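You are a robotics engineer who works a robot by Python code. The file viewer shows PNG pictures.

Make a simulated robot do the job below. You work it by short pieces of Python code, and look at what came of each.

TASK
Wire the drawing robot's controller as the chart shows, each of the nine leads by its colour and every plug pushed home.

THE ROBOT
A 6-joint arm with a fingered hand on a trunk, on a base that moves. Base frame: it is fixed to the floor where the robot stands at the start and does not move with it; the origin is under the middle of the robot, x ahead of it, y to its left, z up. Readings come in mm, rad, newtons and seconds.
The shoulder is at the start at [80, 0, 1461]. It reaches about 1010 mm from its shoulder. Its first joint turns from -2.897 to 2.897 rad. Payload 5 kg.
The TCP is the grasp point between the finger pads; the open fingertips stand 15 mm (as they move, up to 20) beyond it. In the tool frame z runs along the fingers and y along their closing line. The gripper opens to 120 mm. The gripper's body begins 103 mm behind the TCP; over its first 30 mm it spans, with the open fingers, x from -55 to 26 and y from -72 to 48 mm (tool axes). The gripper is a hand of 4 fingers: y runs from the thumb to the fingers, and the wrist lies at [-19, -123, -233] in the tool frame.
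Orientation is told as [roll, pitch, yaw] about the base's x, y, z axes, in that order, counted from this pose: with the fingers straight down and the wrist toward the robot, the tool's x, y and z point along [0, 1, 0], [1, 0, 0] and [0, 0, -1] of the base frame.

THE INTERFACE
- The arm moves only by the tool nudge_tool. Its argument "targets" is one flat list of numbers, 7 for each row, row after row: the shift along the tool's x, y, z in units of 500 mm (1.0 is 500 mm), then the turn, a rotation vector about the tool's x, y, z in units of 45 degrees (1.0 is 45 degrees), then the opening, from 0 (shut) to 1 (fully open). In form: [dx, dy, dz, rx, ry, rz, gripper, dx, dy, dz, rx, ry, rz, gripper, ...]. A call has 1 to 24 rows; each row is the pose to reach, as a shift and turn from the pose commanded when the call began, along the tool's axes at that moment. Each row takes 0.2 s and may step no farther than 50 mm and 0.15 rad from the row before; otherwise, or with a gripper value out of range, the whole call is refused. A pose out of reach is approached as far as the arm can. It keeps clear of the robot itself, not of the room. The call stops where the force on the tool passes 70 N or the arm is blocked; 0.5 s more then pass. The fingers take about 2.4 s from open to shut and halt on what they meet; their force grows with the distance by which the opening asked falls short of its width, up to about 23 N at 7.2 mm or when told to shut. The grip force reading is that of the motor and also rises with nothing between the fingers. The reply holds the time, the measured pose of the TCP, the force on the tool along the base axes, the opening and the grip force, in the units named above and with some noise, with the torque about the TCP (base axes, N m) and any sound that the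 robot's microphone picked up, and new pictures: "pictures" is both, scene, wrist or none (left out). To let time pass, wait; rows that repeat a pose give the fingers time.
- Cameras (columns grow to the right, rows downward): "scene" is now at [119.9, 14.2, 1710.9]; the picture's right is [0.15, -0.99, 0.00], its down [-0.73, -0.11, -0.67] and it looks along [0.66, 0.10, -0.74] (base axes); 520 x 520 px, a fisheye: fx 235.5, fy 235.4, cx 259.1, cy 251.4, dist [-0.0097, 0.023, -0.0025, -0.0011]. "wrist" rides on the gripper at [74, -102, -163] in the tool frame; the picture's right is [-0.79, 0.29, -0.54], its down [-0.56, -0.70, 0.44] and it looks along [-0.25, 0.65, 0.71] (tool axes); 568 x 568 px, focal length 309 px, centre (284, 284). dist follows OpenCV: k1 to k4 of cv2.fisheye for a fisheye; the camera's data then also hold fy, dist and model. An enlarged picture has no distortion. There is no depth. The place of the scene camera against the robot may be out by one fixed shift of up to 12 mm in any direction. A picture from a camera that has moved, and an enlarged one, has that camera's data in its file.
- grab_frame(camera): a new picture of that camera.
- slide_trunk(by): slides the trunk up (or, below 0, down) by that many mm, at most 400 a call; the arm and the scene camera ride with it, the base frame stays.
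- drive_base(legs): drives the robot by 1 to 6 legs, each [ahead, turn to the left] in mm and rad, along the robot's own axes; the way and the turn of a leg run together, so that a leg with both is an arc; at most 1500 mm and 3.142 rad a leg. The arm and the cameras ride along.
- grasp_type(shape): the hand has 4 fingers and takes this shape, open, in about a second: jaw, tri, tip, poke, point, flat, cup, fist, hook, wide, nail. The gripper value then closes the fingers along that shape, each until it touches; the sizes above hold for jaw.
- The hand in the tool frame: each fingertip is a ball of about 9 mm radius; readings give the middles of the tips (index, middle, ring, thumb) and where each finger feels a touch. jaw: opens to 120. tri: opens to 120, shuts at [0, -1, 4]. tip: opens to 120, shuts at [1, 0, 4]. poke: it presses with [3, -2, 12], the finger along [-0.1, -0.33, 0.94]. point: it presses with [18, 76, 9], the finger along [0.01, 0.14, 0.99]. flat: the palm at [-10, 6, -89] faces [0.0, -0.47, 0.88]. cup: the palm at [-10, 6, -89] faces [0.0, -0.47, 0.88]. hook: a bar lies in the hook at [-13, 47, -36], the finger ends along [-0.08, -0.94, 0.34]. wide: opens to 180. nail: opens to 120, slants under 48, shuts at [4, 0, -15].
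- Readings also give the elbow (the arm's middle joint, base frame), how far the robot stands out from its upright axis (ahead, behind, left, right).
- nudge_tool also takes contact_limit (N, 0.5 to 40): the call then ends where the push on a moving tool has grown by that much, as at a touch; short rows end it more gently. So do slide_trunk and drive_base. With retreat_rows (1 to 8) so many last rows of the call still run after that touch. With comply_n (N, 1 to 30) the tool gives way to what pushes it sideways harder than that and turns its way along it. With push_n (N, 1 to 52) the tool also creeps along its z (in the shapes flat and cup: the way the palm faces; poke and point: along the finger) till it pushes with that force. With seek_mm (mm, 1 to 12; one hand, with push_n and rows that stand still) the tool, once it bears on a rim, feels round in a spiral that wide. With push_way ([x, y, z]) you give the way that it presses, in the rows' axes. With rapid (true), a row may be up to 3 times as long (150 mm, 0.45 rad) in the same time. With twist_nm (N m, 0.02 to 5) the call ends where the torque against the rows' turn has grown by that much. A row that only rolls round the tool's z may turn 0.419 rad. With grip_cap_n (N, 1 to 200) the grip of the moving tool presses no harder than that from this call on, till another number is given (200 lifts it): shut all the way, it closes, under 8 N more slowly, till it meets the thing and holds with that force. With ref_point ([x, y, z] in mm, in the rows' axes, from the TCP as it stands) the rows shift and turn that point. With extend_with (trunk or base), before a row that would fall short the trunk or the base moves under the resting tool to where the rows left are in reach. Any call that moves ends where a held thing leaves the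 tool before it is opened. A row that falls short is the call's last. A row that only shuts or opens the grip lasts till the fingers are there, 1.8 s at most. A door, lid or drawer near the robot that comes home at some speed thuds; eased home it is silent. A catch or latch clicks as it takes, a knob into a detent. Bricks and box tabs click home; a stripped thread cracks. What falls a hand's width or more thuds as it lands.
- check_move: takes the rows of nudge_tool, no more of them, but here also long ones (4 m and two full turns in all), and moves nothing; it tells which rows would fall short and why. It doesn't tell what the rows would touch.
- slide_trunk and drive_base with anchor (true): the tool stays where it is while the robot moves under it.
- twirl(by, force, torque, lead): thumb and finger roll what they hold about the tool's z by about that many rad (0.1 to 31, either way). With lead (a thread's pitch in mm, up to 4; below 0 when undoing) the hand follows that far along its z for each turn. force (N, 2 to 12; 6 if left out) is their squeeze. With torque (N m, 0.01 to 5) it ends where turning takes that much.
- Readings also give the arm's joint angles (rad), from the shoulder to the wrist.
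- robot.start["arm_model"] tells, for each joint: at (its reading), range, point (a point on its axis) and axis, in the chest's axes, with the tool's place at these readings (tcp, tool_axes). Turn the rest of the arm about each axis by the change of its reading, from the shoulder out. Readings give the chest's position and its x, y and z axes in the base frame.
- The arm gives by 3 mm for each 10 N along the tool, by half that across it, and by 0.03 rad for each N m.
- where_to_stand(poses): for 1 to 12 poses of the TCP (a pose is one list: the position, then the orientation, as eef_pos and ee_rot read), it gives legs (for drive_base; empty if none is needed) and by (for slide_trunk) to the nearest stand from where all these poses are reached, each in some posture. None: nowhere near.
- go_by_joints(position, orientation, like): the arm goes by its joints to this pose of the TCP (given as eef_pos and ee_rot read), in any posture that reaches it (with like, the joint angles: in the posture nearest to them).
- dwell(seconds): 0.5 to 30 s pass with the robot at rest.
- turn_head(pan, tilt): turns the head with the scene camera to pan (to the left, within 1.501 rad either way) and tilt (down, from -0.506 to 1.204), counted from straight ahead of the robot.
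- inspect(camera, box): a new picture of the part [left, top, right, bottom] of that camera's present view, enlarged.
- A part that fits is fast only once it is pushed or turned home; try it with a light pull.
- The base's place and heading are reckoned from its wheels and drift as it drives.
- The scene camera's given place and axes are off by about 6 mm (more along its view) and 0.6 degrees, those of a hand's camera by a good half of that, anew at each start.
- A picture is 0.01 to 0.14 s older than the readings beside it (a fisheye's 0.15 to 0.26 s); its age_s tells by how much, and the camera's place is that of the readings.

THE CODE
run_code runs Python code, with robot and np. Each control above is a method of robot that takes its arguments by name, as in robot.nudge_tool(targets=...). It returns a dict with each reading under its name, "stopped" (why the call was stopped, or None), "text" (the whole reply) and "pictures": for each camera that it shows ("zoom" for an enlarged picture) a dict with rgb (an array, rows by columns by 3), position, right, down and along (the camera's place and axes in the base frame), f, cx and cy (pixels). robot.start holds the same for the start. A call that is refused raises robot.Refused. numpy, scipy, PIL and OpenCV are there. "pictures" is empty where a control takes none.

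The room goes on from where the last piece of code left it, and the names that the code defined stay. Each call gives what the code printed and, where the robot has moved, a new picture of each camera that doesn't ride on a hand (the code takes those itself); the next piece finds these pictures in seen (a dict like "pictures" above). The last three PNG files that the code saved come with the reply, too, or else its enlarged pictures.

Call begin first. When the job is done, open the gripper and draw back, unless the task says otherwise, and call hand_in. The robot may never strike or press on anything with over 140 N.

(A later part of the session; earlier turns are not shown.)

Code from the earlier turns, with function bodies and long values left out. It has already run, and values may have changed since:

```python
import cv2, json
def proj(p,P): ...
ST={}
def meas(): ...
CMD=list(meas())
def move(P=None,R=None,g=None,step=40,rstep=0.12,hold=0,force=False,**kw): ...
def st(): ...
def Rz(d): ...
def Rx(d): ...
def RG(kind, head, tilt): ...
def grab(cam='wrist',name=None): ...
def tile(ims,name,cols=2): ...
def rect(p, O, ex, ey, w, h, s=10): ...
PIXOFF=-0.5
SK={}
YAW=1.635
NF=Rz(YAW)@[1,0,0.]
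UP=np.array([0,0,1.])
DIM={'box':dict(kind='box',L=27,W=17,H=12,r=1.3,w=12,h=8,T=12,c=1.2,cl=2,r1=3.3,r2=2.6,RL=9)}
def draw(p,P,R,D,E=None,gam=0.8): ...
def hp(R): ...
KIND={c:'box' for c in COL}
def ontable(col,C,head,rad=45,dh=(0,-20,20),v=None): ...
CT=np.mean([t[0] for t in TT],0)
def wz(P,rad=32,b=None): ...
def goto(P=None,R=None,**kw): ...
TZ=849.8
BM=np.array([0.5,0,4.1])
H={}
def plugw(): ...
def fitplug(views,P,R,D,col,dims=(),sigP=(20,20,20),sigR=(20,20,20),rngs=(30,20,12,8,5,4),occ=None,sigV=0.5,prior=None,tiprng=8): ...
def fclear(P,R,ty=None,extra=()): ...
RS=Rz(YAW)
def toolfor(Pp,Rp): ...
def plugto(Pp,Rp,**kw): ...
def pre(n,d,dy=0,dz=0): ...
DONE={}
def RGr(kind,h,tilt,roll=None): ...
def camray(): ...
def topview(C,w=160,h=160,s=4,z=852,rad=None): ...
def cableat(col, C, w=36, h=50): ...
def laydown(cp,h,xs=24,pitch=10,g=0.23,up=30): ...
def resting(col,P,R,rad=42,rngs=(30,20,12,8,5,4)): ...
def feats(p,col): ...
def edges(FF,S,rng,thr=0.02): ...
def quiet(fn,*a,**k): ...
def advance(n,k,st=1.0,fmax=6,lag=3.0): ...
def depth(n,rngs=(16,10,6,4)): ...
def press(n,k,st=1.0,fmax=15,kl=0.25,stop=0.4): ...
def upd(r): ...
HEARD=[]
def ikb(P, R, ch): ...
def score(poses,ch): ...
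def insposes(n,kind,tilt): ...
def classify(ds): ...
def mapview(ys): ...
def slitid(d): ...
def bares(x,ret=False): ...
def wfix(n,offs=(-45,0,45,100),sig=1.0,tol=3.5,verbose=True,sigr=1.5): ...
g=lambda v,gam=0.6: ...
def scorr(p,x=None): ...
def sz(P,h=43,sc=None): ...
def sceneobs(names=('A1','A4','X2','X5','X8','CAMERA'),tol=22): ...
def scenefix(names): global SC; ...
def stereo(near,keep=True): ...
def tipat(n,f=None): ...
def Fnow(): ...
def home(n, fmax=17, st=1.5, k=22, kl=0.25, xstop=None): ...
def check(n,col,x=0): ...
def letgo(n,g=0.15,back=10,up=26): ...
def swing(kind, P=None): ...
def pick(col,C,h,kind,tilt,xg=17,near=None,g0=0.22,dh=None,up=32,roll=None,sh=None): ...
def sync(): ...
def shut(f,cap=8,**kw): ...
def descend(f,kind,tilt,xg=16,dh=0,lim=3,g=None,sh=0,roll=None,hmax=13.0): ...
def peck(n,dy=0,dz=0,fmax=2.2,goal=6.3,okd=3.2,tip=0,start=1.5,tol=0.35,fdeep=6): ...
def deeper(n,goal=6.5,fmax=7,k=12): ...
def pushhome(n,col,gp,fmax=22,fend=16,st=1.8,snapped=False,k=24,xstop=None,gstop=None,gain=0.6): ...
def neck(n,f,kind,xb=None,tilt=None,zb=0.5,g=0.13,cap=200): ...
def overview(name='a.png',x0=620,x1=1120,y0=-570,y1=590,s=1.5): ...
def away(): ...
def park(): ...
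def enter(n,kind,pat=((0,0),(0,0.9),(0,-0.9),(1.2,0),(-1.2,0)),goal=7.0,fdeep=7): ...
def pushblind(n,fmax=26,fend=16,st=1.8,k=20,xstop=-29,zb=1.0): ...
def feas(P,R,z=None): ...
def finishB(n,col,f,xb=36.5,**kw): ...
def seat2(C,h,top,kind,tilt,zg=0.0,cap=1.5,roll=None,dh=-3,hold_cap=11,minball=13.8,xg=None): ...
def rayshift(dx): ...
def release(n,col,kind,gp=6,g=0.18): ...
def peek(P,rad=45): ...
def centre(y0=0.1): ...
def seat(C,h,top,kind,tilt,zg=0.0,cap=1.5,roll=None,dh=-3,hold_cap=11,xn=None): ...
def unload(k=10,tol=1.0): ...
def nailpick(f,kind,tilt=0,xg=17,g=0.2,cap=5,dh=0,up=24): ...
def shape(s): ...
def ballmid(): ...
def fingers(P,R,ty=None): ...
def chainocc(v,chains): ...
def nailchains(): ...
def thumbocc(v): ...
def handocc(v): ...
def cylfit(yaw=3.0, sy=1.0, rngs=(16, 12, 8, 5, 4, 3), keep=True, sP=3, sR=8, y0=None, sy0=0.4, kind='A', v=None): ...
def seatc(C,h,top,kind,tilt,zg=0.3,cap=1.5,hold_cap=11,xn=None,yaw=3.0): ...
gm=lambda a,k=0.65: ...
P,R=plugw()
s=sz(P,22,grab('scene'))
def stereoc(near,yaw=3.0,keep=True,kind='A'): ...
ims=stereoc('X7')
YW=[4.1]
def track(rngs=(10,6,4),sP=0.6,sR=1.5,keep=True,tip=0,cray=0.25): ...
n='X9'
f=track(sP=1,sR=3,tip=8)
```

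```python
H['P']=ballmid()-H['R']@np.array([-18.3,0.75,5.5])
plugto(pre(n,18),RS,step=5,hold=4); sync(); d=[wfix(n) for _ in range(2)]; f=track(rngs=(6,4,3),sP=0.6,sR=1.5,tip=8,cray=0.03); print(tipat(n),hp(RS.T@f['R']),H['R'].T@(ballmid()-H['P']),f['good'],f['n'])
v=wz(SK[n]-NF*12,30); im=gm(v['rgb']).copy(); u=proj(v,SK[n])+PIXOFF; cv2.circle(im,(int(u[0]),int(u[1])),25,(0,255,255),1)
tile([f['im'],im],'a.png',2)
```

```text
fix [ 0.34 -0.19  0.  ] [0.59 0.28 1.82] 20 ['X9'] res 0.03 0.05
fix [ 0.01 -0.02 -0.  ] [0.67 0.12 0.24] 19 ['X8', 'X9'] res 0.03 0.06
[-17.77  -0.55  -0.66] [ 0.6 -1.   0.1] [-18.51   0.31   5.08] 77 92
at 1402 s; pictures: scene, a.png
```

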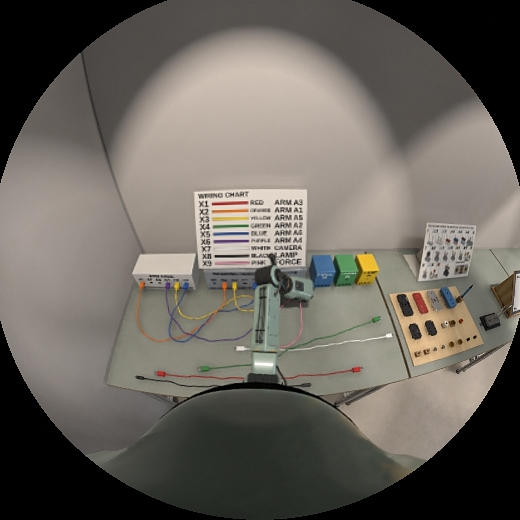

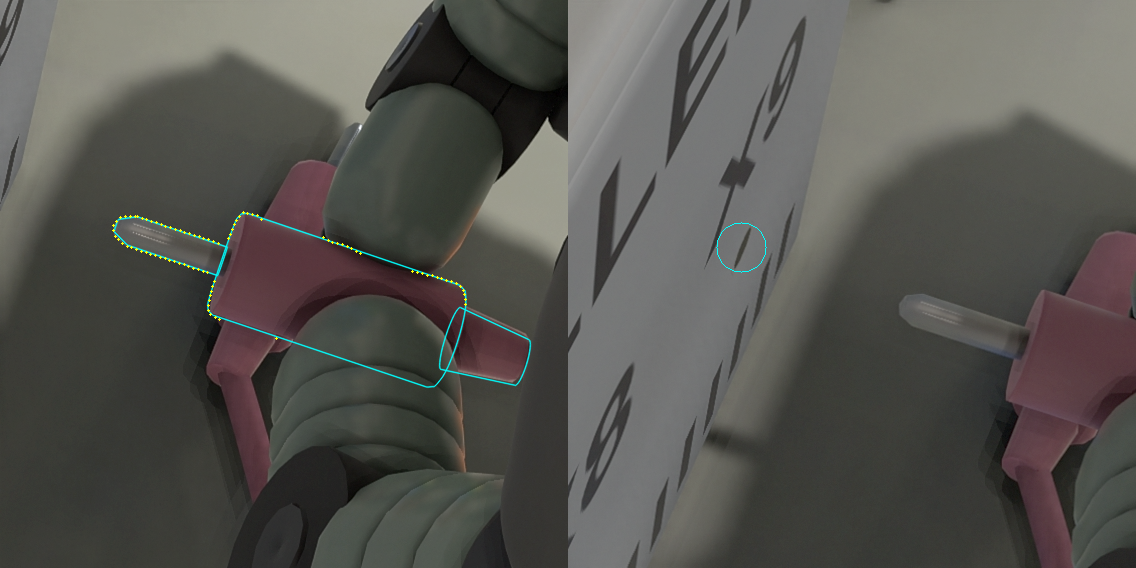

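```python
def aim(n,d=16,dy=0,dz=0,k=4,tol=0.3):
    for i in range(k):
        plugto(pre(n,d,dy,dz),RS,step=4,hold=4); ok=wfix(n,verbose=False); f=track(rngs=(6,4,3),sP=0.5,sR=1.2,tip=8,cray=0.03); t=tipat(n); print('aim',t,hp(RS.T@f['R']),f['good'])
        if np.hypot(t[1]-dy,t[2]-dz)<tol: break
    return f
def feed(n,goal=7,fmax=2.2,fdeep=5,okd=2.0,st=0.8,k=20):
    t=tipat(n); move(CMD[0]+NF*(-1.5-t[0]),step=3,hold=3,force=True); F0=Fnow()
    for i in range(k):
        move(CMD[0]+NF*st,hold=4,force=True); F=Fnow(); c=tipat(n)[0]; f=track(keep=False,rngs=(12,8,5,4),sP=1.5,sR=3,cray=0.03); pm=RS.T@(meas()[0]-CMD[0])
        print('   cmd %.1f'%c,'tip',tipat(n,f),'slip',f['x'][:6].round(1),'F',F,'lag',pm.round(1),f['good'])
        if -F[0]>(fdeep if c+F[0]*0.5>okd else fmax) or c>=goal+1: break
    return f
f=aim(n); f2=feed(n); tile([f['im'],f2['im'],gm(f2['v']['rgb'])],'a.png',3)
```

```text
aim [-16.2    0.49   0.53] [-0.2 -0.2 -0. ] 82
aim [-16.12  -0.57   0.3 ] [-0.1 -0.1 -0. ] 82
aim [-15.64  -0.33  -0.1 ] [ 0.1  0.  -0.1] 85
aim [-15.4    0.66  -0.36] [ 0.2  0.1 -0.1] 86
   cmd -0.7 tip [-1.01  0.26  0.39] slip [-0.3 -0.4 -0.3 -0.  -2.2 -0.1] F [-0.22 -0.07 -0.26] lag [0.2 1.4 0.1] 60
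   cmd 0.1 tip [-0.2   0.25  0.36] slip [-0.3 -0.3 -0.3 -0.  -2.1 -0.2] F [-0.22  0.01  0.12] lag [-0.6  1.4  0.1] 60
   cmd 0.9 tip [0.57 0.22 0.52] slip [-0.3 -0.4 -0.4 -0.  -2.7 -0.2] F [ 0.19  0.2  -0.17] lag [-0.4  0.5 -0.3] 58
   cmd 1.7 tip [1.19 0.24 0.51] slip [-0.5 -0.3 -0.4 -0.  -2.7 -0.2] F [-1.21  0.07 -0.22] lag [-0.2 -0.1  0.1] 53
   cmd 2.5 tip [1.92 0.55 0.09] slip [-0.6 -0.1 -0.3 -0.  -1.7 -0.1] F [-2.68  0.46 -0.37] lag [-0.8 -1.1 -0.4] 50
at 1414 s; pictures: scene, a.png
```

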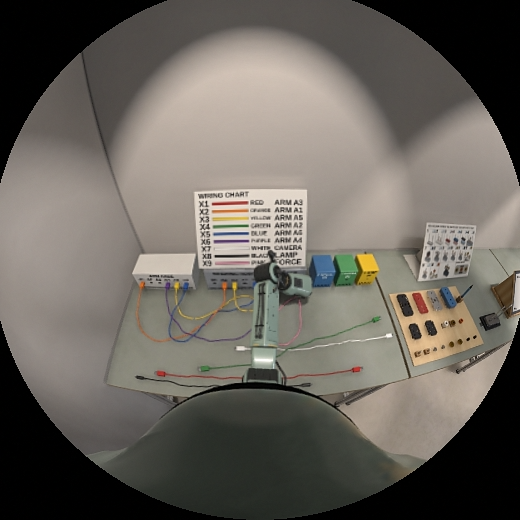

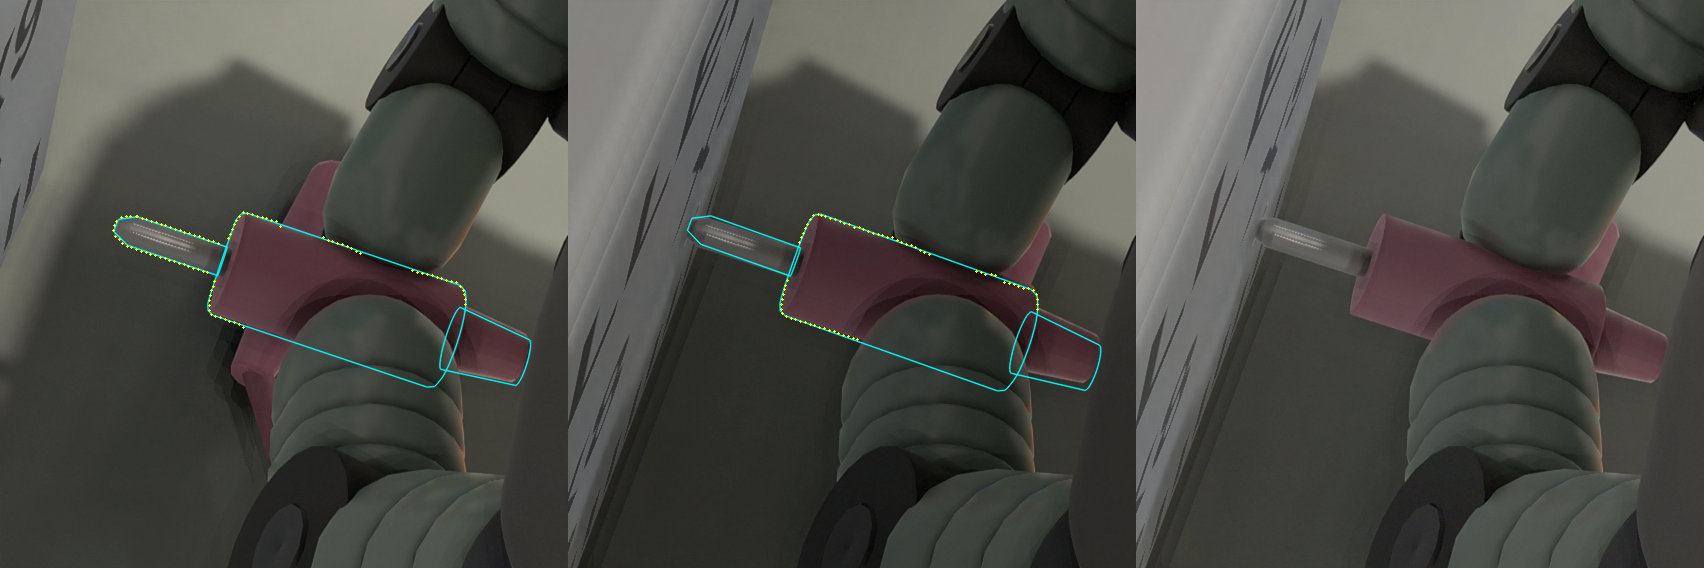

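```python
ims=[]
def pinview(n,rad=11): 
    v=wz(SK[n]-NF*4,rad); return gm(v['rgb'],0.6)
ims.append(pinview(n))
for i in range(3):
    move(CMD[0]+NF*0.8,hold=4,force=True); F=Fnow(); f=track(keep=False,rngs=(12,8,5,4),sP=1.5,sR=3,cray=0.03); print(tipat(n)[0].round(1),tipat(n,f),f['x'][:6].round(1),F)
    if -F[0]>4.8: break
ims.append(pinview(n)); tile(ims+[f['im']],'a.png',3)
```

```text
3.3 [2.67 0.52 0.17] [-0.6 -0.1 -0.4 -0.  -1.9 -0.1] [-3.3   0.25 -0.5 ]
4.1 [3.17 0.38 0.36] [-0.9 -0.2 -0.4 -0.  -2.4 -0.1] [-5.16  0.36 -0.24]
at 1416 s; pictures: scene, a.png
```

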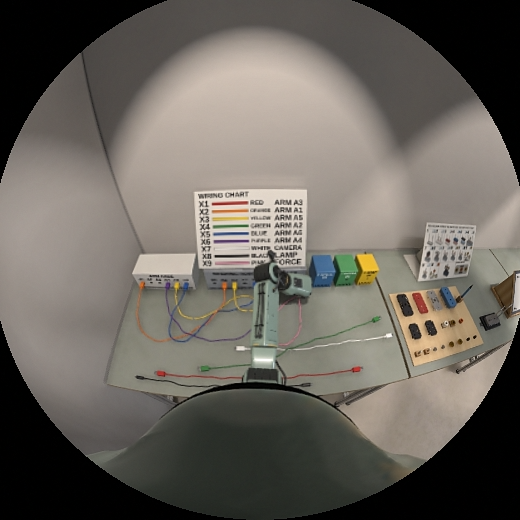

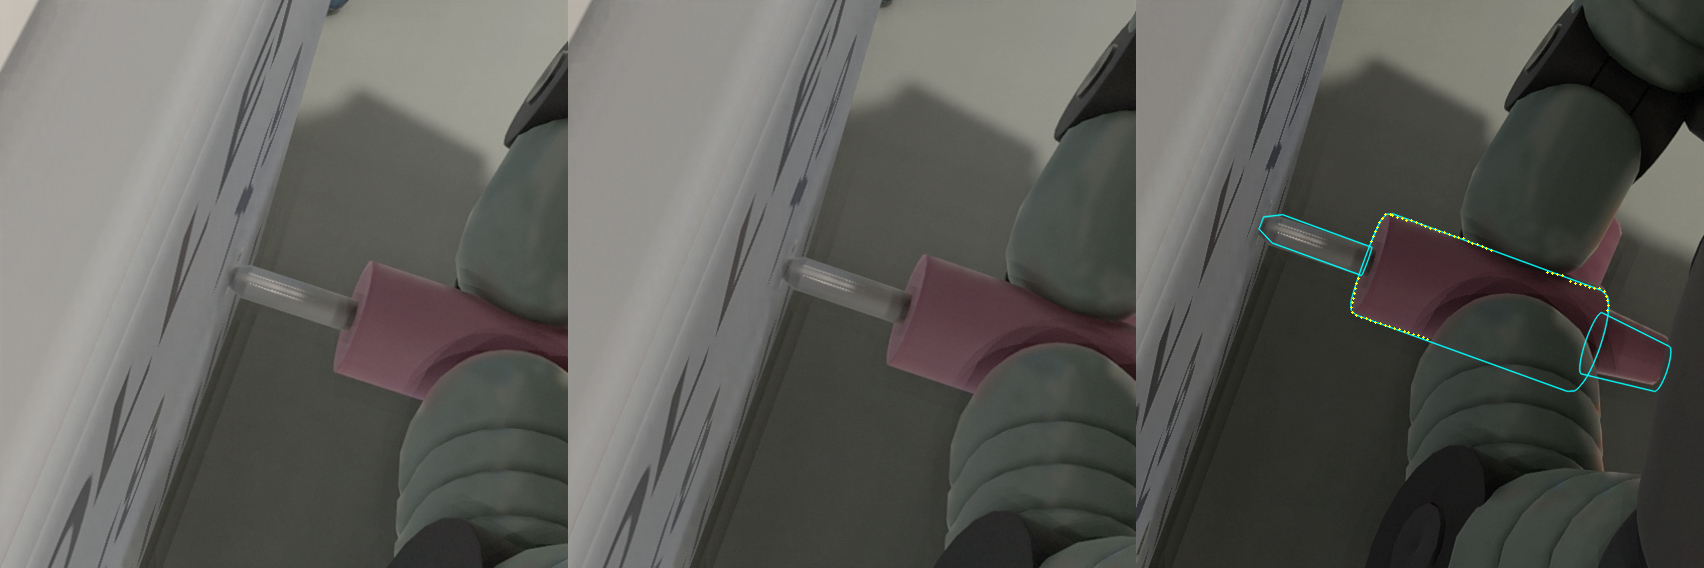

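```python
move(CMD[0]-NF*9,step=3,hold=4,force=True); ims=[]
for k in range(2):
    d=wfix(n); f=track(rngs=(6,4,3),sP=0.5,sR=1.2,tip=8,cray=0.03); print(tipat(n),hp(RS.T@f['R']),H['R'].T@(ballmid()-H['P']),f['good'])
    v=wz(SK[n]-NF*5,14); im=gm(v['rgb']).copy(); P,R=plugw(); t=P+R[:,0]*13.2; q=t-NF*((t-SK[n])@NF)
    for X_,c in((SK[n],(0,255,255)),(q,(255,0,0))):
        u=proj(v,X_)+PIXOFF; cv2.line(im,(int(u[0])+12,int(u[1])+4),(int(u[0])+30,int(u[1])+10),c,1)
    u=proj(v,np.array([SK[n],t]))+PIXOFF; ims.append(cv2.resize(im[140:428,140:428],(568,568),interpolation=cv2.INTER_CUBIC))
    if k==0: move(CMD[0]-NF*7,step=3,hold=4,force=True)
tile(ims+[f['im']],'a.png',3); print(RS.T@camray())
```

```text
NO FIX
[-5.01 -0.29  0.83] [-0.9  3.3 -0. ] [-18.22  -0.18   5.6 ] 102
fix [-0.74 -0.5   0.11] [-0.21  0.22  0.17] 2 ['X8', 'X9'] res 0.01 0.01
[-12.87  -0.6    1.21] [-0.2  4.5 -0.1] [-18.01   0.     5.98] 95
[-0.02 -0.53 -0.85]
at 1419 s; pictures: scene, a.png
```

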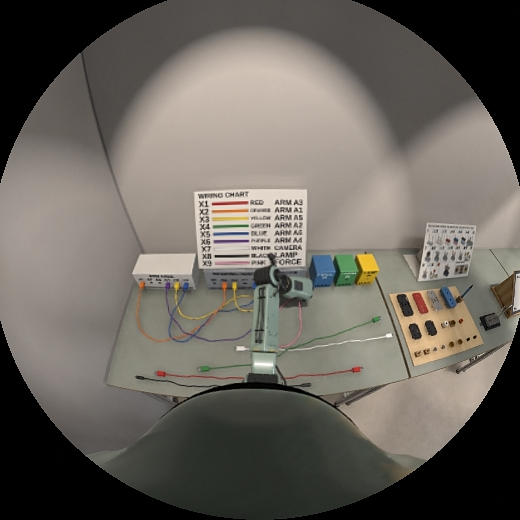

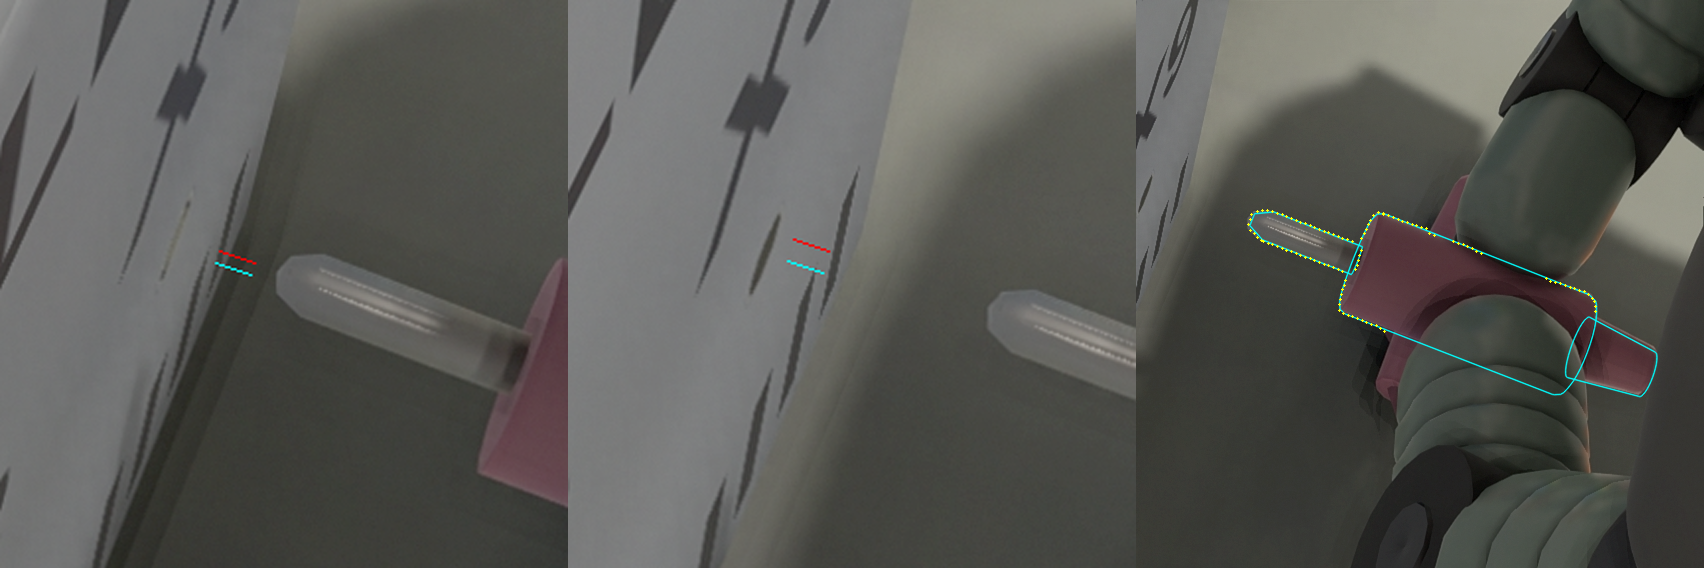

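```python
def holefix(n,dia=4.4,show=False):
    v=wz(SK[n]-NF*5,14); ray_=SK[n]-v['position']; dist=np.linalg.norm(ray_); ray_/=dist; e1=np.cross(NF,ray_); e1/=np.linalg.norm(e1); e2=np.cross(ray_,e1); gz=abs(ray_@NF)
    a=np.arange(-6,6.01,.05); b=np.arange(-2.5,2.51,.05); A,B=np.meshgrid(a,b); X=SK[n]+A[...,None]*e1+B[...,None]*e2; u=proj(v,X.reshape(-1,3))+PIXOFF
    L=np.log(np.asarray(v['rgb']).astype(np.float32).mean(2)+10); im=cv2.remap(L,u[:,0].reshape(A.shape).astype(np.float32),u[:,1].reshape(A.shape).astype(np.float32),cv2.INTER_LINEAR)
    ta=np.arange(-3.2,3.21,.05); tb=np.arange(-(dia/2*gz+0.5),dia/2*gz+0.501,.05); tb-=tb.mean(); TA,TB=np.meshgrid(ta,tb)
    t=cv2.GaussianBlur((((TA/(dia/2))**2+(TB/max(dia/2*gz,.06))**2)>1).astype(np.float32),(0,0),1.5)
    m=cv2.matchTemplate(im,t,cv2.TM_CCOEFF_NORMED); ya=b[0]+(np.arange(m.shape[0])+(len(tb)-1)/2)*.05; xa=a[0]+(np.arange(m.shape[1])+(len(ta)-1)/2)*.05
    m2=m-0.06*(ya[:,None]**2+0.3*xa[None]**2); i,j=np.unravel_index(m2.argmax(),m.shape); d=xa[j]*e1+ya[i]*e2
    if m[i,j]>0.45: CMD[0]=CMD[0]-d
    print('  hole',round(xa[j],2),round(ya[i],2),'score',round(float(m[i,j]),2)); return im if show else m[i,j]>0.45
def aim2(n,d=4,dy=0,dz=0,k=5,tol=0.3,dia=4.4):
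    for i in range(k):
        plugto(pre(n,d,dy,dz),RS,step=3,hold=4,force=True); holefix(n,dia); f=track(rngs=(6,4,3),sP=0.5,sR=1.2,tip=8,cray=0.03); t=tipat(n); print('aim',t,hp(RS.T@f['R']),f['good'])
        if np.hypot(t[1]-dy,t[2]-dz)<tol: break
    return f
def poke(n,goal=6,fmax=2.0,st=0.8,k=14,fdeep=5,okd=2.2):
    t=tipat(n); move(CMD[0]+NF*(-0.8-t[0]),step=3,hold=3,force=True)
    for i in range(k):
        move(CMD[0]+NF*st,hold=4,force=True); F=Fnow(); c=tipat(n)[0]; print('   cmd %.1f'%c,'F',F)
        if -F[0]>(fdeep if c+F[0]*0.6>okd else fmax) or c+F[0]*0.6>=goal: break
    return c+F[0]*0.6
plugto(pre(n,18),RS,step=4,hold=4); wfix(n); wfix(n); f=track(rngs=(6,4,3),sP=0.5,sR=1.2,tip=8,cray=0.03); print(tipat(n),H['R'].T@(ballmid()-H['P']),fclear(*toolfor(pre(n,-8),RS)))
f=aim2(n,4,-0.85,-1.35); d=poke(n); print(d); tile([f['im'],pinview(n)],'a.png',2)
```

```text
NO FIX
NO FIX
[-18.07   0.13   0.15] [-17.87   0.17   6.17] {'box': (np.float64(3.6), 'cam'), 'wall': 609}
  hole -0.65 -0.82 score 0.51
aim [-3.18 -0.37 -1.72] [-0.2 -0.2 -0. ] 101
  hole -0.5 1.0 score 0.5
aim [-4.99 -0.43 -1.66] [-0.1 -0.2 -0. ] 102
  hole -0.65 0.95 score 0.51
aim [-4.94 -0.32 -1.68] [-0.1  0.   0. ] 96
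  hole 0.4 -0.85 score 0.55
aim [-3.14 -1.2  -1.16] [ 0.  -0.1  0. ] 101
  hole -0.6 -1.0 score 0.51
aim [-3.23 -0.01 -2.03] [ 0.4 -0.9  0. ] 100
   cmd -0.0 F [-0.1  -0.08 -0.17]
   cmd 0.8 F [0.34 0.09 0.22]
   cmd 1.6 F [-0.25 -0.19 -0.22]
   cmd 2.4 F [ 0.3  -0.07  0.2 ]
   cmd 3.2 F [-0.15 -0.22 -0.17]
   cmd 4.0 F [-0.83 -0.12 -0.37]
   cmd 4.8 F [-1.91 -0.03 -0.36]
   cmd 5.6 F [-2.85 -0.51 -0.15]
   cmd 6.4 F [-2.6   0.16 -0.27]
   cmd 7.2 F [-4.44  0.24 -0.22]
   cmd 8.0 F [-2.9   0.46 -0.18]
6.261216200583297
at 1440 s; pictures: scene, a.png
```

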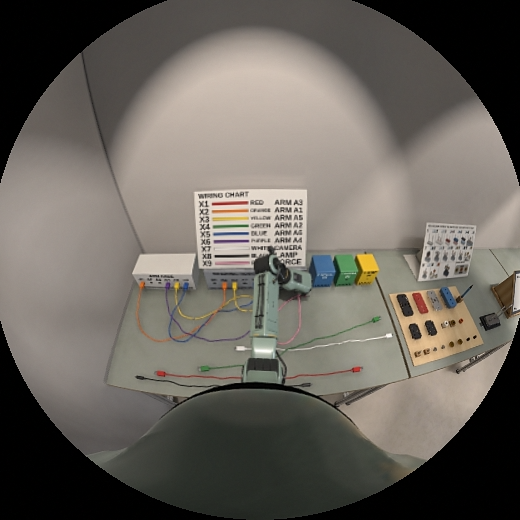

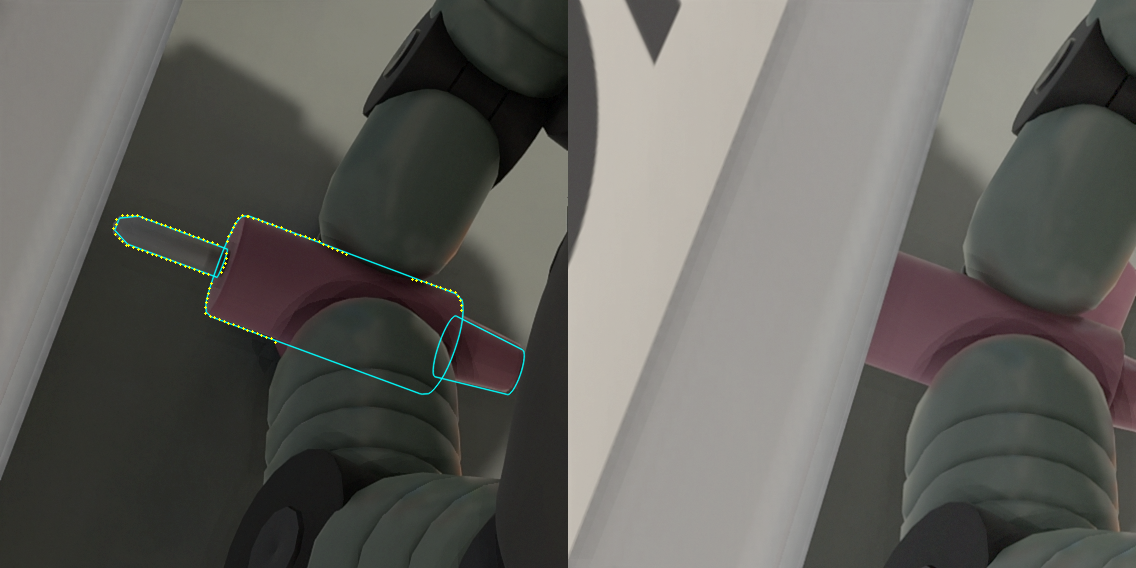

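```python
sc=grab('scene'); c=CMD[0]+CMD[1]@CT; print(c,ST.get('touch'),ST.get('mean force'),[ (k,ST[k]) for k in ST if 'torque' in k])
s1=sz(c,20,sc); s2=sz(SK[n],25,sc); tile([cv2.resize(gm(s1['rgb']),(568,568)),cv2.resize(gm(s2['rgb']),(568,568)),gm(grab()['rgb'])],'a.png',3)
```

```text
[1097.71  -43.4  1068.35] [[4.1, 3.9, -11.5], None, None, [3.6, -8.3, -12.1]] [-2.91, 0.38, -0.18] [('torque', [0.0, -0.03, 0.04])]
at 1440 s; pictures: a.png
```

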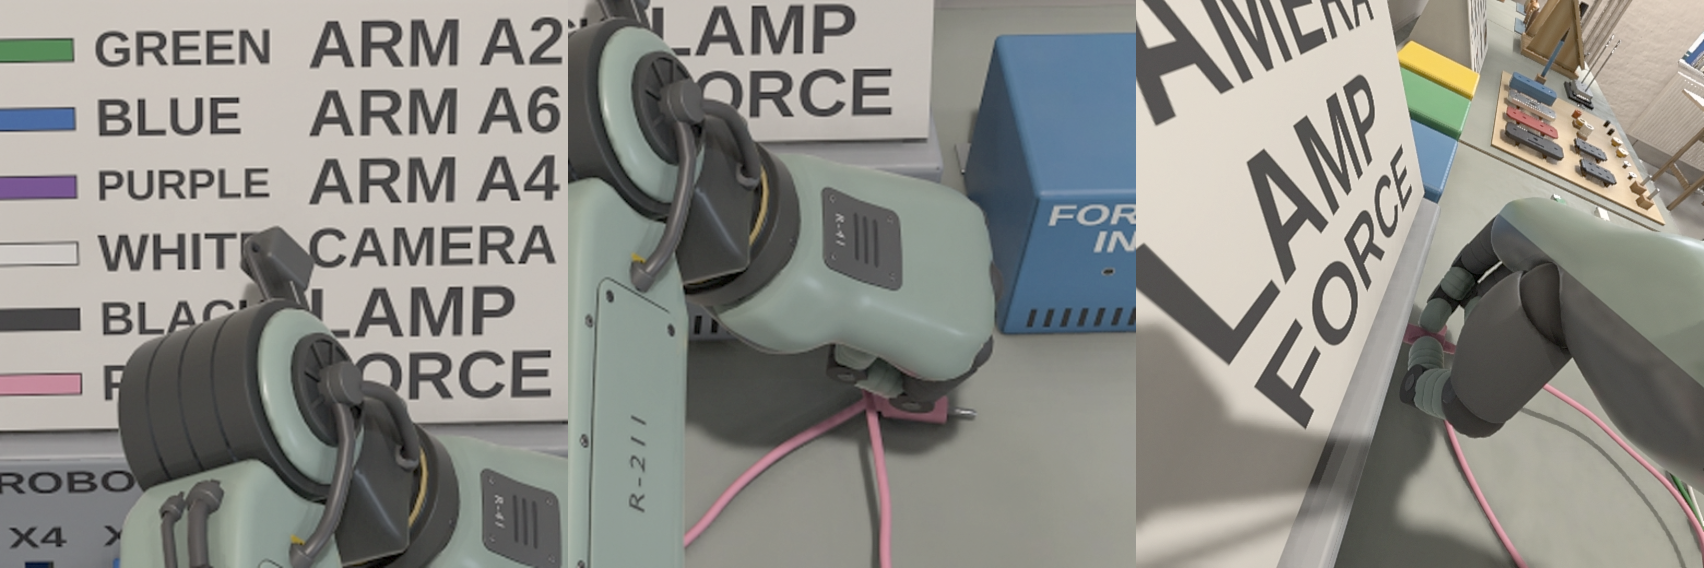

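```python
def drive(n,fmax=10,k=14,st=0.9,fend=9,cmax=99):
    h0=len(HEARD)
    for i in range(k):
        move(CMD[0]+NF*st,hold=4,force=True); F=Fnow(); ft=ST['fingertips']; print('   cmd %.1f'%tipat(n)[0],'F',F,'T',ST['torque'],ST.get('touch'))
        if -F[0]>fmax or (len(HEARD)>h0 and -F[0]>fend) or np.linalg.norm(ST['torque'])>0.45 or tipat(n)[0]>cmax: break
    return len(HEARD)>h0
s=drive(n,fmax=9); tile([pinview(n,30)],'a.png',1)
```

```text
cmd 8.9 F [-3.15  0.38 -0.46] T [0.01, -0.04, 0.01] [[4.1, 4.6, -12.3], None, None, [3.8, -7.9, -11.9]]
   cmd 9.8 F [-4.86  0.2  -0.61] T [0.03, -0.06, 0.04] [[4.1, 4.0, -12.7], None, None, [4.3, -8.3, -11.7]]
   cmd 10.7 F [-5.41  0.45 -0.36] T [0.01, -0.04, 0.04] [[3.7, 4.1, -12.1], None, None, [4.0, -7.9, -12.2]]
   cmd 11.6 F [-7.03  0.53  0.46] T [0.0, -0.07, 0.03] [[2.4, 3.5, -12.0], None, None, [3.3, -9.0, -10.0]]
   cmd 12.5 F [-7.45  0.87  0.05] T [-0.02, -0.12, 0.04] [[2.7, 3.7, -12.4], None, None, [4.3, -8.4, -10.2]]
   cmd 13.4 F [-7.13  0.82 -0.33] T [0.0, -0.1, 0.03] [[3.7, 4.1, -10.9], None, None, [4.1, -7.8, -10.8]]
   cmd 14.3 F [-7.78  0.95 -0.13] T [-0.06, -0.06, 0.05] [[2.5, 3.3, -11.2], None, None, [4.3, -8.1, -11.1]]
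   cmd 15.2 F [-7.28  0.77  0.05] T [-0.03, -0.07, 0.05] [[1.6, 4.5, -10.0], None, None, [3.7, -7.4, -9.9]]
   cmd 16.1 F [-5.52  1.28  0.76] T [0.01, -0.05, 0.04] [[0.8, 4.0, -8.8], None, None, [4.0, -8.4, -9.5]]
   cmd 17.0 F [-6.06  1.04 -0.39] T [-0.03, -0.05, 0.02] [[1.2, 3.7, -8.6], None, None, [3.5, -8.6, -9.2]]
   cmd 17.9 F [-6.73  0.92  1.09] T [0.02, -0.07, 0.03] [[0.5, 3.7, -8.6], None, None, [3.2, -8.6, -9.4]]
   cmd 18.8 F [-6.99  1.11  1.97] T [-0.02, -0.08, 0.05] [[2.3, 4.1, -8.2], None, None, [3.1, -8.9, -9.1]]
   cmd 19.7 F [-6.12  0.6   0.3 ] T [0.0, -0.09, -0.01] [[0.6, 4.0, -8.0], None, None, [3.4, -8.3, -9.4]]
   cmd 20.6 F [-5.21  0.62  0.69] T [0.01, -0.07, 0.04] [[0.5, 4.1, -8.0], None, None, [1.6, -7.7, -9.2]]
at 1455 s; pictures: scene, a.png
```

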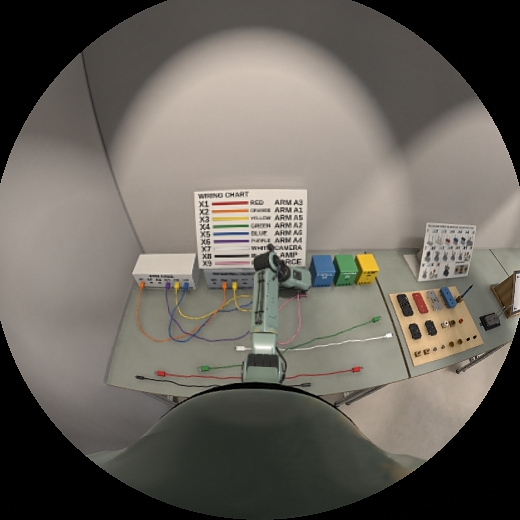

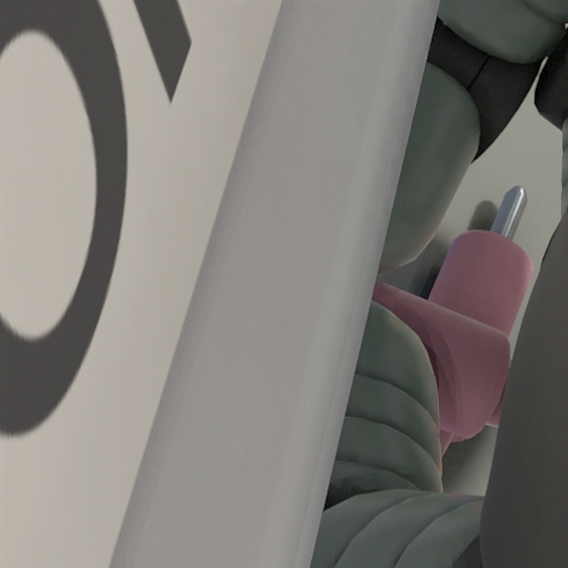

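```python
unload(); sync(); move(g=0.21,hold=6,force=True); print(ST.get('touch'),Fnow()); move(CMD[0]-NF*8+UP*3,step=4,force=True); move(CMD[0]-NF*10+UP*24,step=6,force=True)
DONE[n]='pink'; R=RGr('A',YAW-3,33,0); move(SK[n]-NF*55+UP*26-R@BM,R,step=10,rstep=0.08,hold=3); sync(); f=check(n,'pink',4); tile([f['im'],gm(f['v']['rgb']),gm(grab()['rgb'])],'a.png',3)
```

```text
unloaded [0.01, 0.67, 0.1]
None [0.05 0.14 0.12]
CHECK X9 pink gap 3.7 [-0.07 -0.8 ] [-0.5  0.9  0. ] 83 115
at 1464 s; pictures: scene, a.png
```

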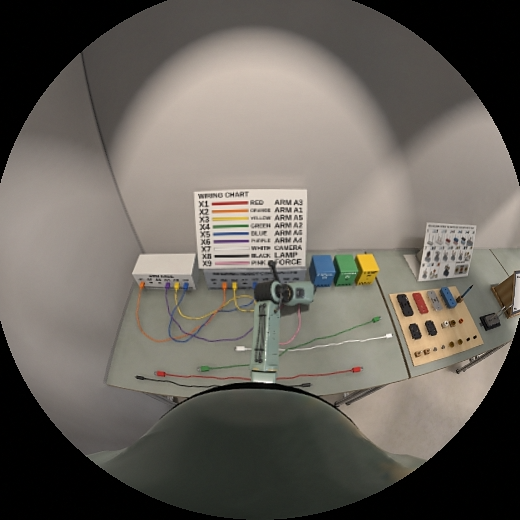

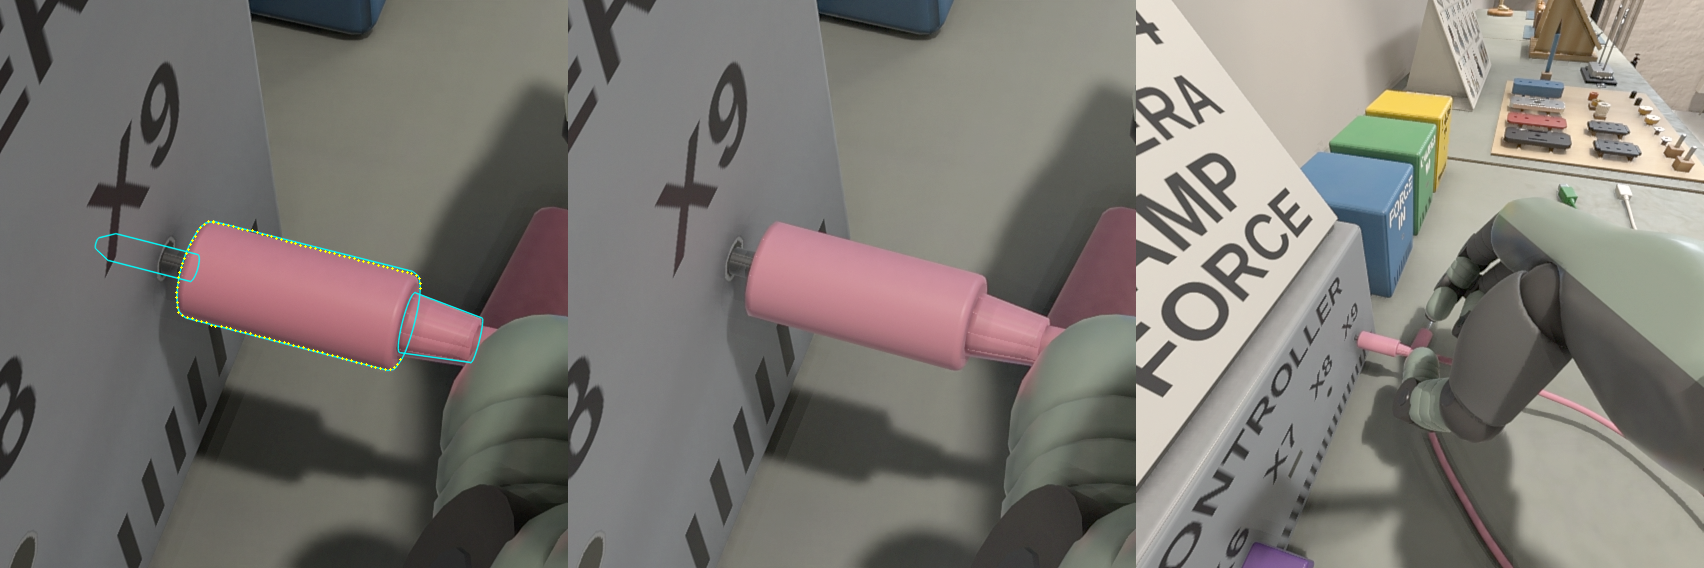

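```python
move(CMD[0]-NF*45+UP*35,step=15); shape('tip'); move(g=0.13,hold=10)
R=RGr('A',YAW-2,33,-2); move(SK[n]-NF*58+UP*28-R@BM,R,step=10,hold=3); sync(); f=check(n,'pink',3.7)
neck(n,f,'A',xb=28.6+8.5,zb=0.3); a=wz(SK[n]-NF*25,36)
s,f2=pushhome(n,'pink',f['gap'],fmax=22,fend=14,st=1.5); tile([f['im'],gm(a['rgb']),f2['im']],'a.png',3)
```

```text
CHECK X9 pink gap 3.6 [-0.11 -0.88] [-0.9  0.3  0. ] 84 114
neck [2.0, 8.3, 4.5] [-2.1, -9.1, 3.1] [[2.8, 3.6, 5.0], None, None, [-0.2, -1.9, 4.2]] [-0.15 -0.48  0.37] 23.2
  gap 3.9 [ 1.4  0.3 -0. ] ball [-40.   -0.4  -0.1] F [-1.43 -0.9  -0.08] 80 [1, 0, 0, 1]
  gap 3.9 [ 0.8  0.4 -0. ] ball [-39.6  -0.   -0.4] F [-4.49 -1.48 -0.32] 77 [1, 0, 0, 1]
  gap 3.8 [ 1.1  0.2 -0. ] ball [-39.4   0.    0.1] F [-6.88 -1.9   0.  ] 76 [1, 0, 0, 1]
  gap 3.7 [ 0.9 -0.1  0. ] ball [-39.    0.1   0.3] F [-8.92 -2.29 -0.05] 79 [1, 0, 0, 1]
  gap 3.3 [ 0.7 -0.3  0. ] ball [-38.5   0.6   0.9] F [-11.01  -2.57  -0.44] 78 [1, 0, 0, 1]
  gap 0.4 [-0.2 -0.9 -0. ] ball [-36.    1.5   1.7] F [-9.35 -2.91 -0.68] 81 [1, 0, 0, 1]
  >> HEARD snap at 1483.5
  gap -0.9 [ 0.6  0.5 -0. ] ball [-34.4   1.3   1.3] F [-9.77 -3.21 -0.72] 84 [1, 0, 0, 1]
  gap -0.9 [ 0.8  0.1 -0. ] ball [-34.3   1.2   1.6] F [-10.8   -3.42  -1.5 ] 85 [1, 0, 0, 1]
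  gap -0.9 [ 1.   0.7 -0. ] ball [-33.9   1.3   1.4] F [-14.73  -4.2   -1.25] 84 [1, 0, 0, 1]
at 1485 s; pictures: scene, a.png
```

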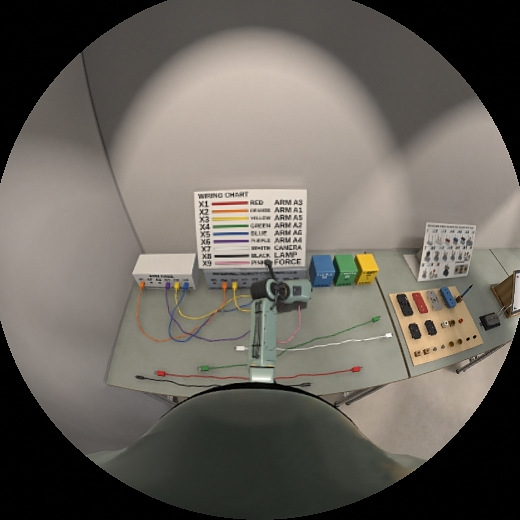

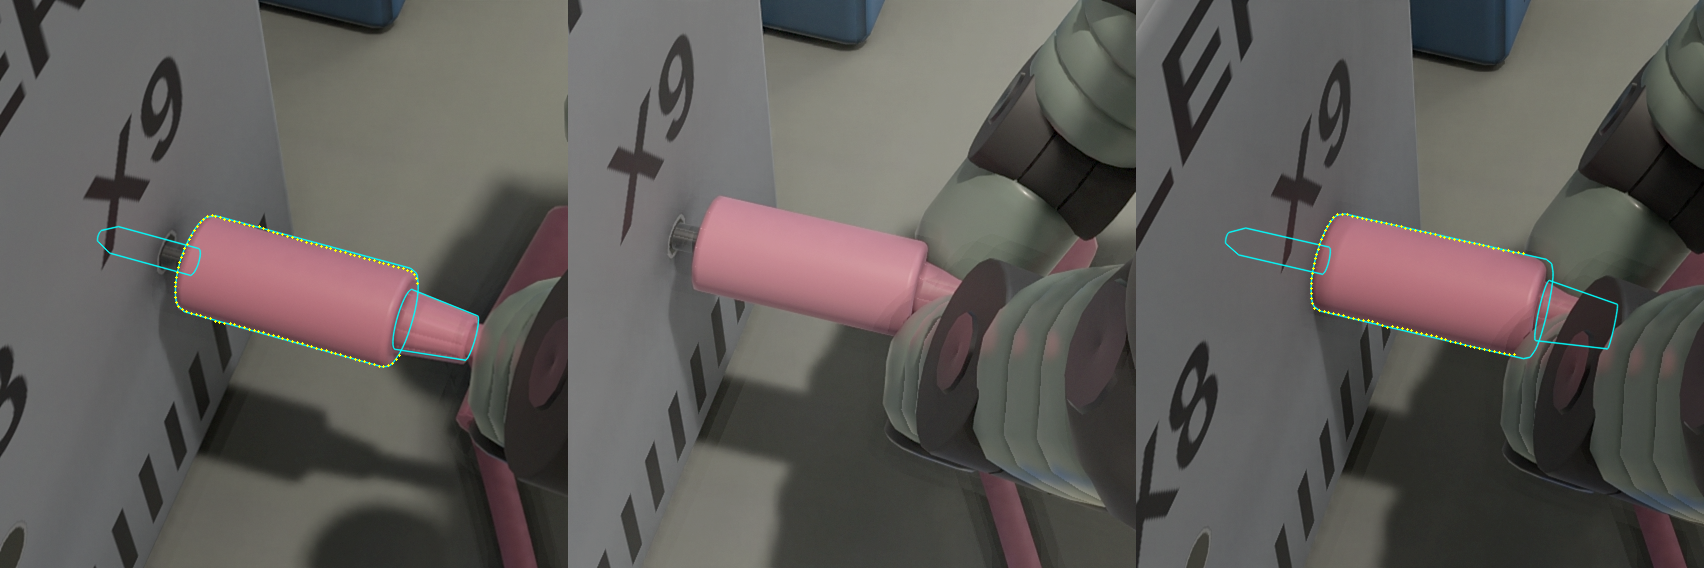

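```python
letgo(n); f=check(n,'pink'); park(); im=overview()
```

```text
unloaded [0.6, -0.61, -0.03]
CHECK X9 pink gap -0.8 [-0.32 -0.37] [ 0.7 -0.1  0. ] 96 115
at 1502 s; pictures: scene, a.png
```

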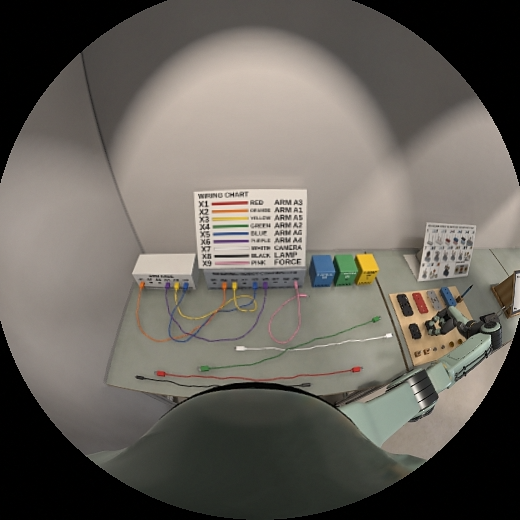

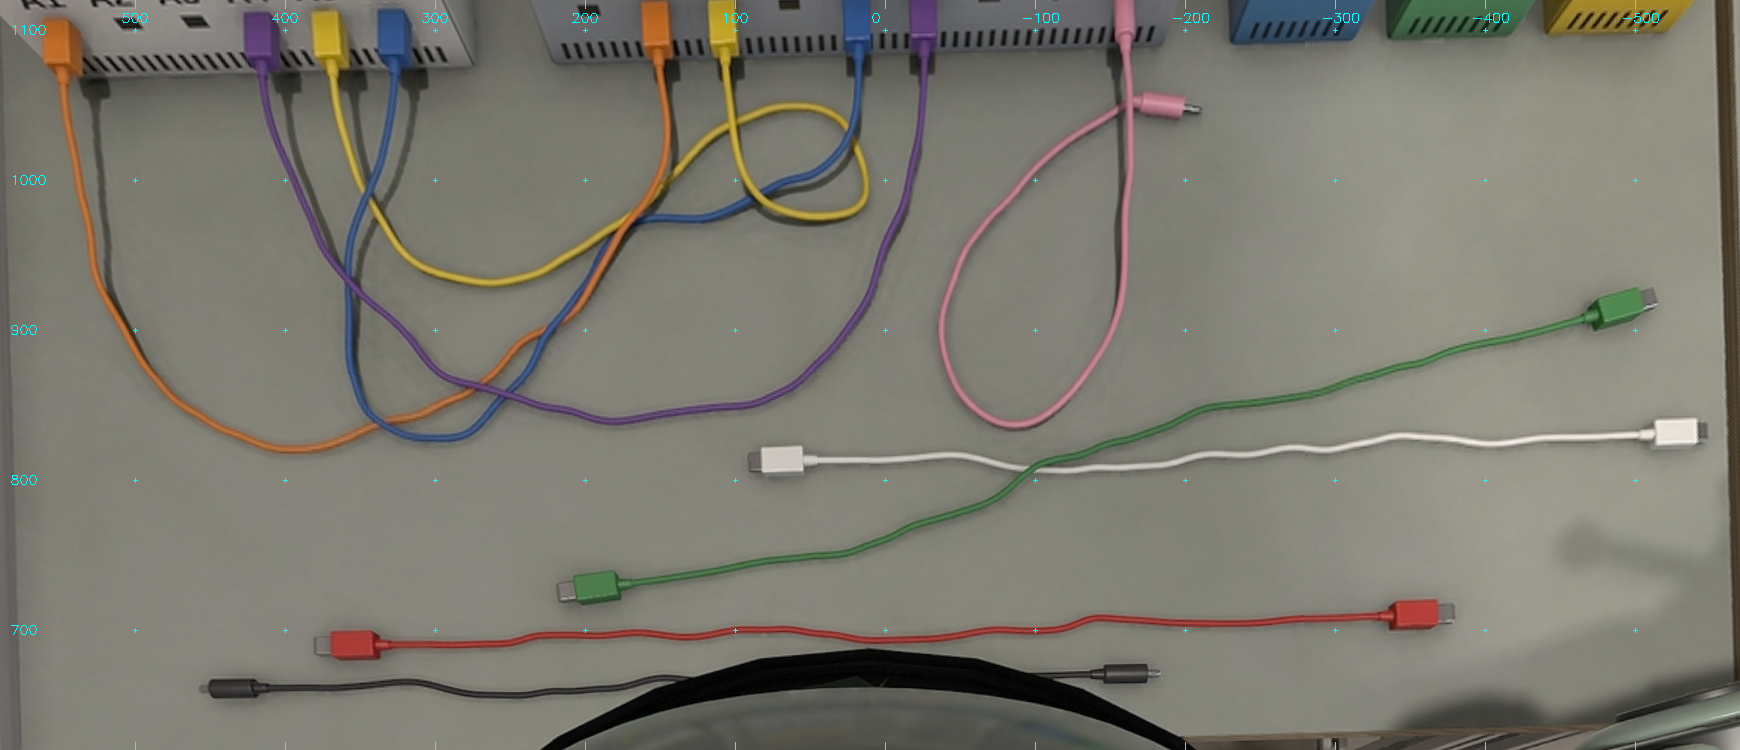

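```python
move([860,-300,1000],RG('A',80,10)); R=RGr('A',100,5,0); T=np.array([984,-84,TZ+13.3])-R@BM
goto(T+UP*40,R,g=0.24); wfix('X7'); O=np.array([984,-84,TZ+2.5]); v=wz(O,60); im=gm(rect(v,O,[0,-1,0],[-1,0,0],100,100,5.68)).copy(); cv2.drawMarker(im,(284,284),(0,255,255),cv2.MARKER_CROSS,20,1)
print(fclear(T,R,extra=[('X9',(SK['X9'],RS))])); tile([cv2.resize(im,(568,568)),gm(grab()['rgb'])],'a.png',2)
```

```text
fix [-0.75 -0.56 -0.4 ] [-1.03  0.15  0.04] 19 ['X4', 'X7'] res 0.03 0.13
{'box': (np.float64(47.8), 'rk'), 'wall': 611, 'X9': (np.float64(26.9), 'rm')}
at 1507 s; pictures: scene, a.png
```

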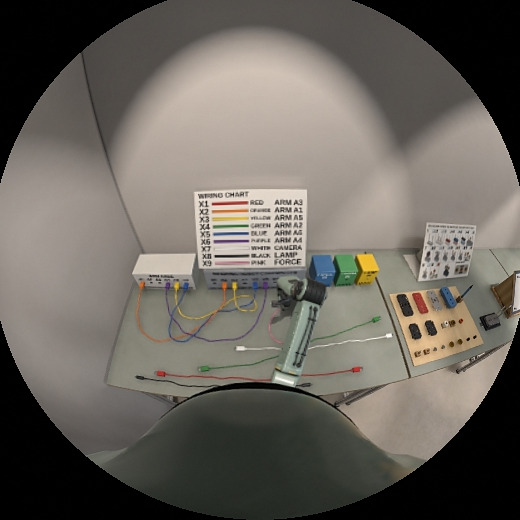

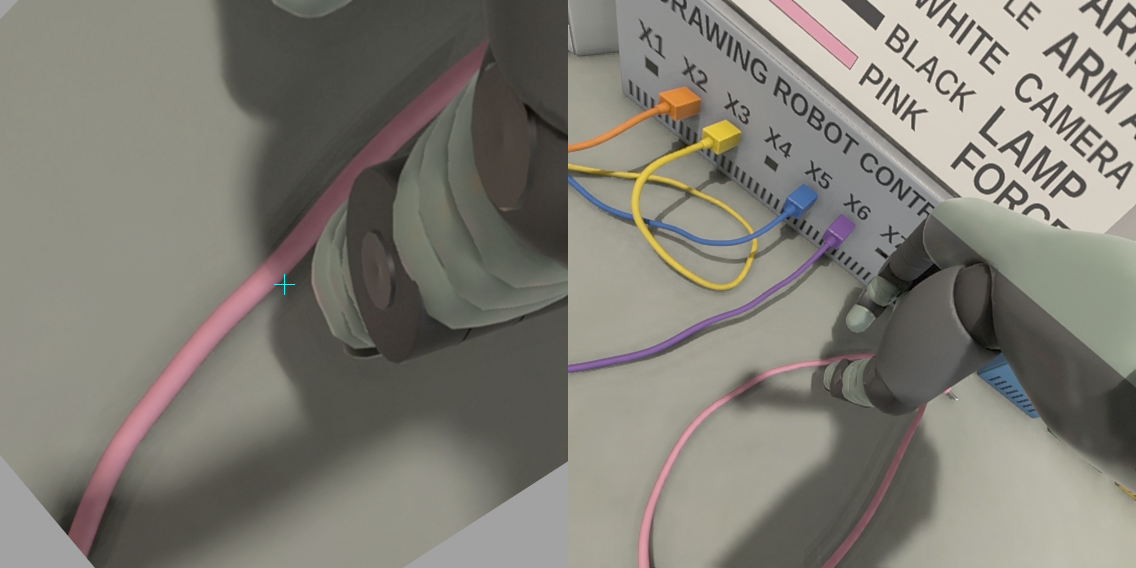

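```python
R=RGr('A',112,5,0); T=np.array([986,-82,TZ+13])-R@BM
move(T+UP*12,R,contact_limit=4); r=move(T-UP*2,contact_limit=2,step=1.5); print((CMD[0]+CMD[1]@BM)[2]-TZ,r.get('touch')); move(CMD[0]+UP*1.0,hold=1)
r=move(CMD[0]+[-95,0,0],contact_limit=4,step=5); print(r['contact_force'])
move(CMD[0]+[4,0,0]); move(CMD[0]+UP*45,step=10); move([860,-330,990],RG('A',80,10)); im=overview()
```

```text
11.0 [[5.2, 25.9, 15.7], None, None, None]
[-0.5, 1.0, -0.3]
at 1520 s; pictures: scene, a.png
```

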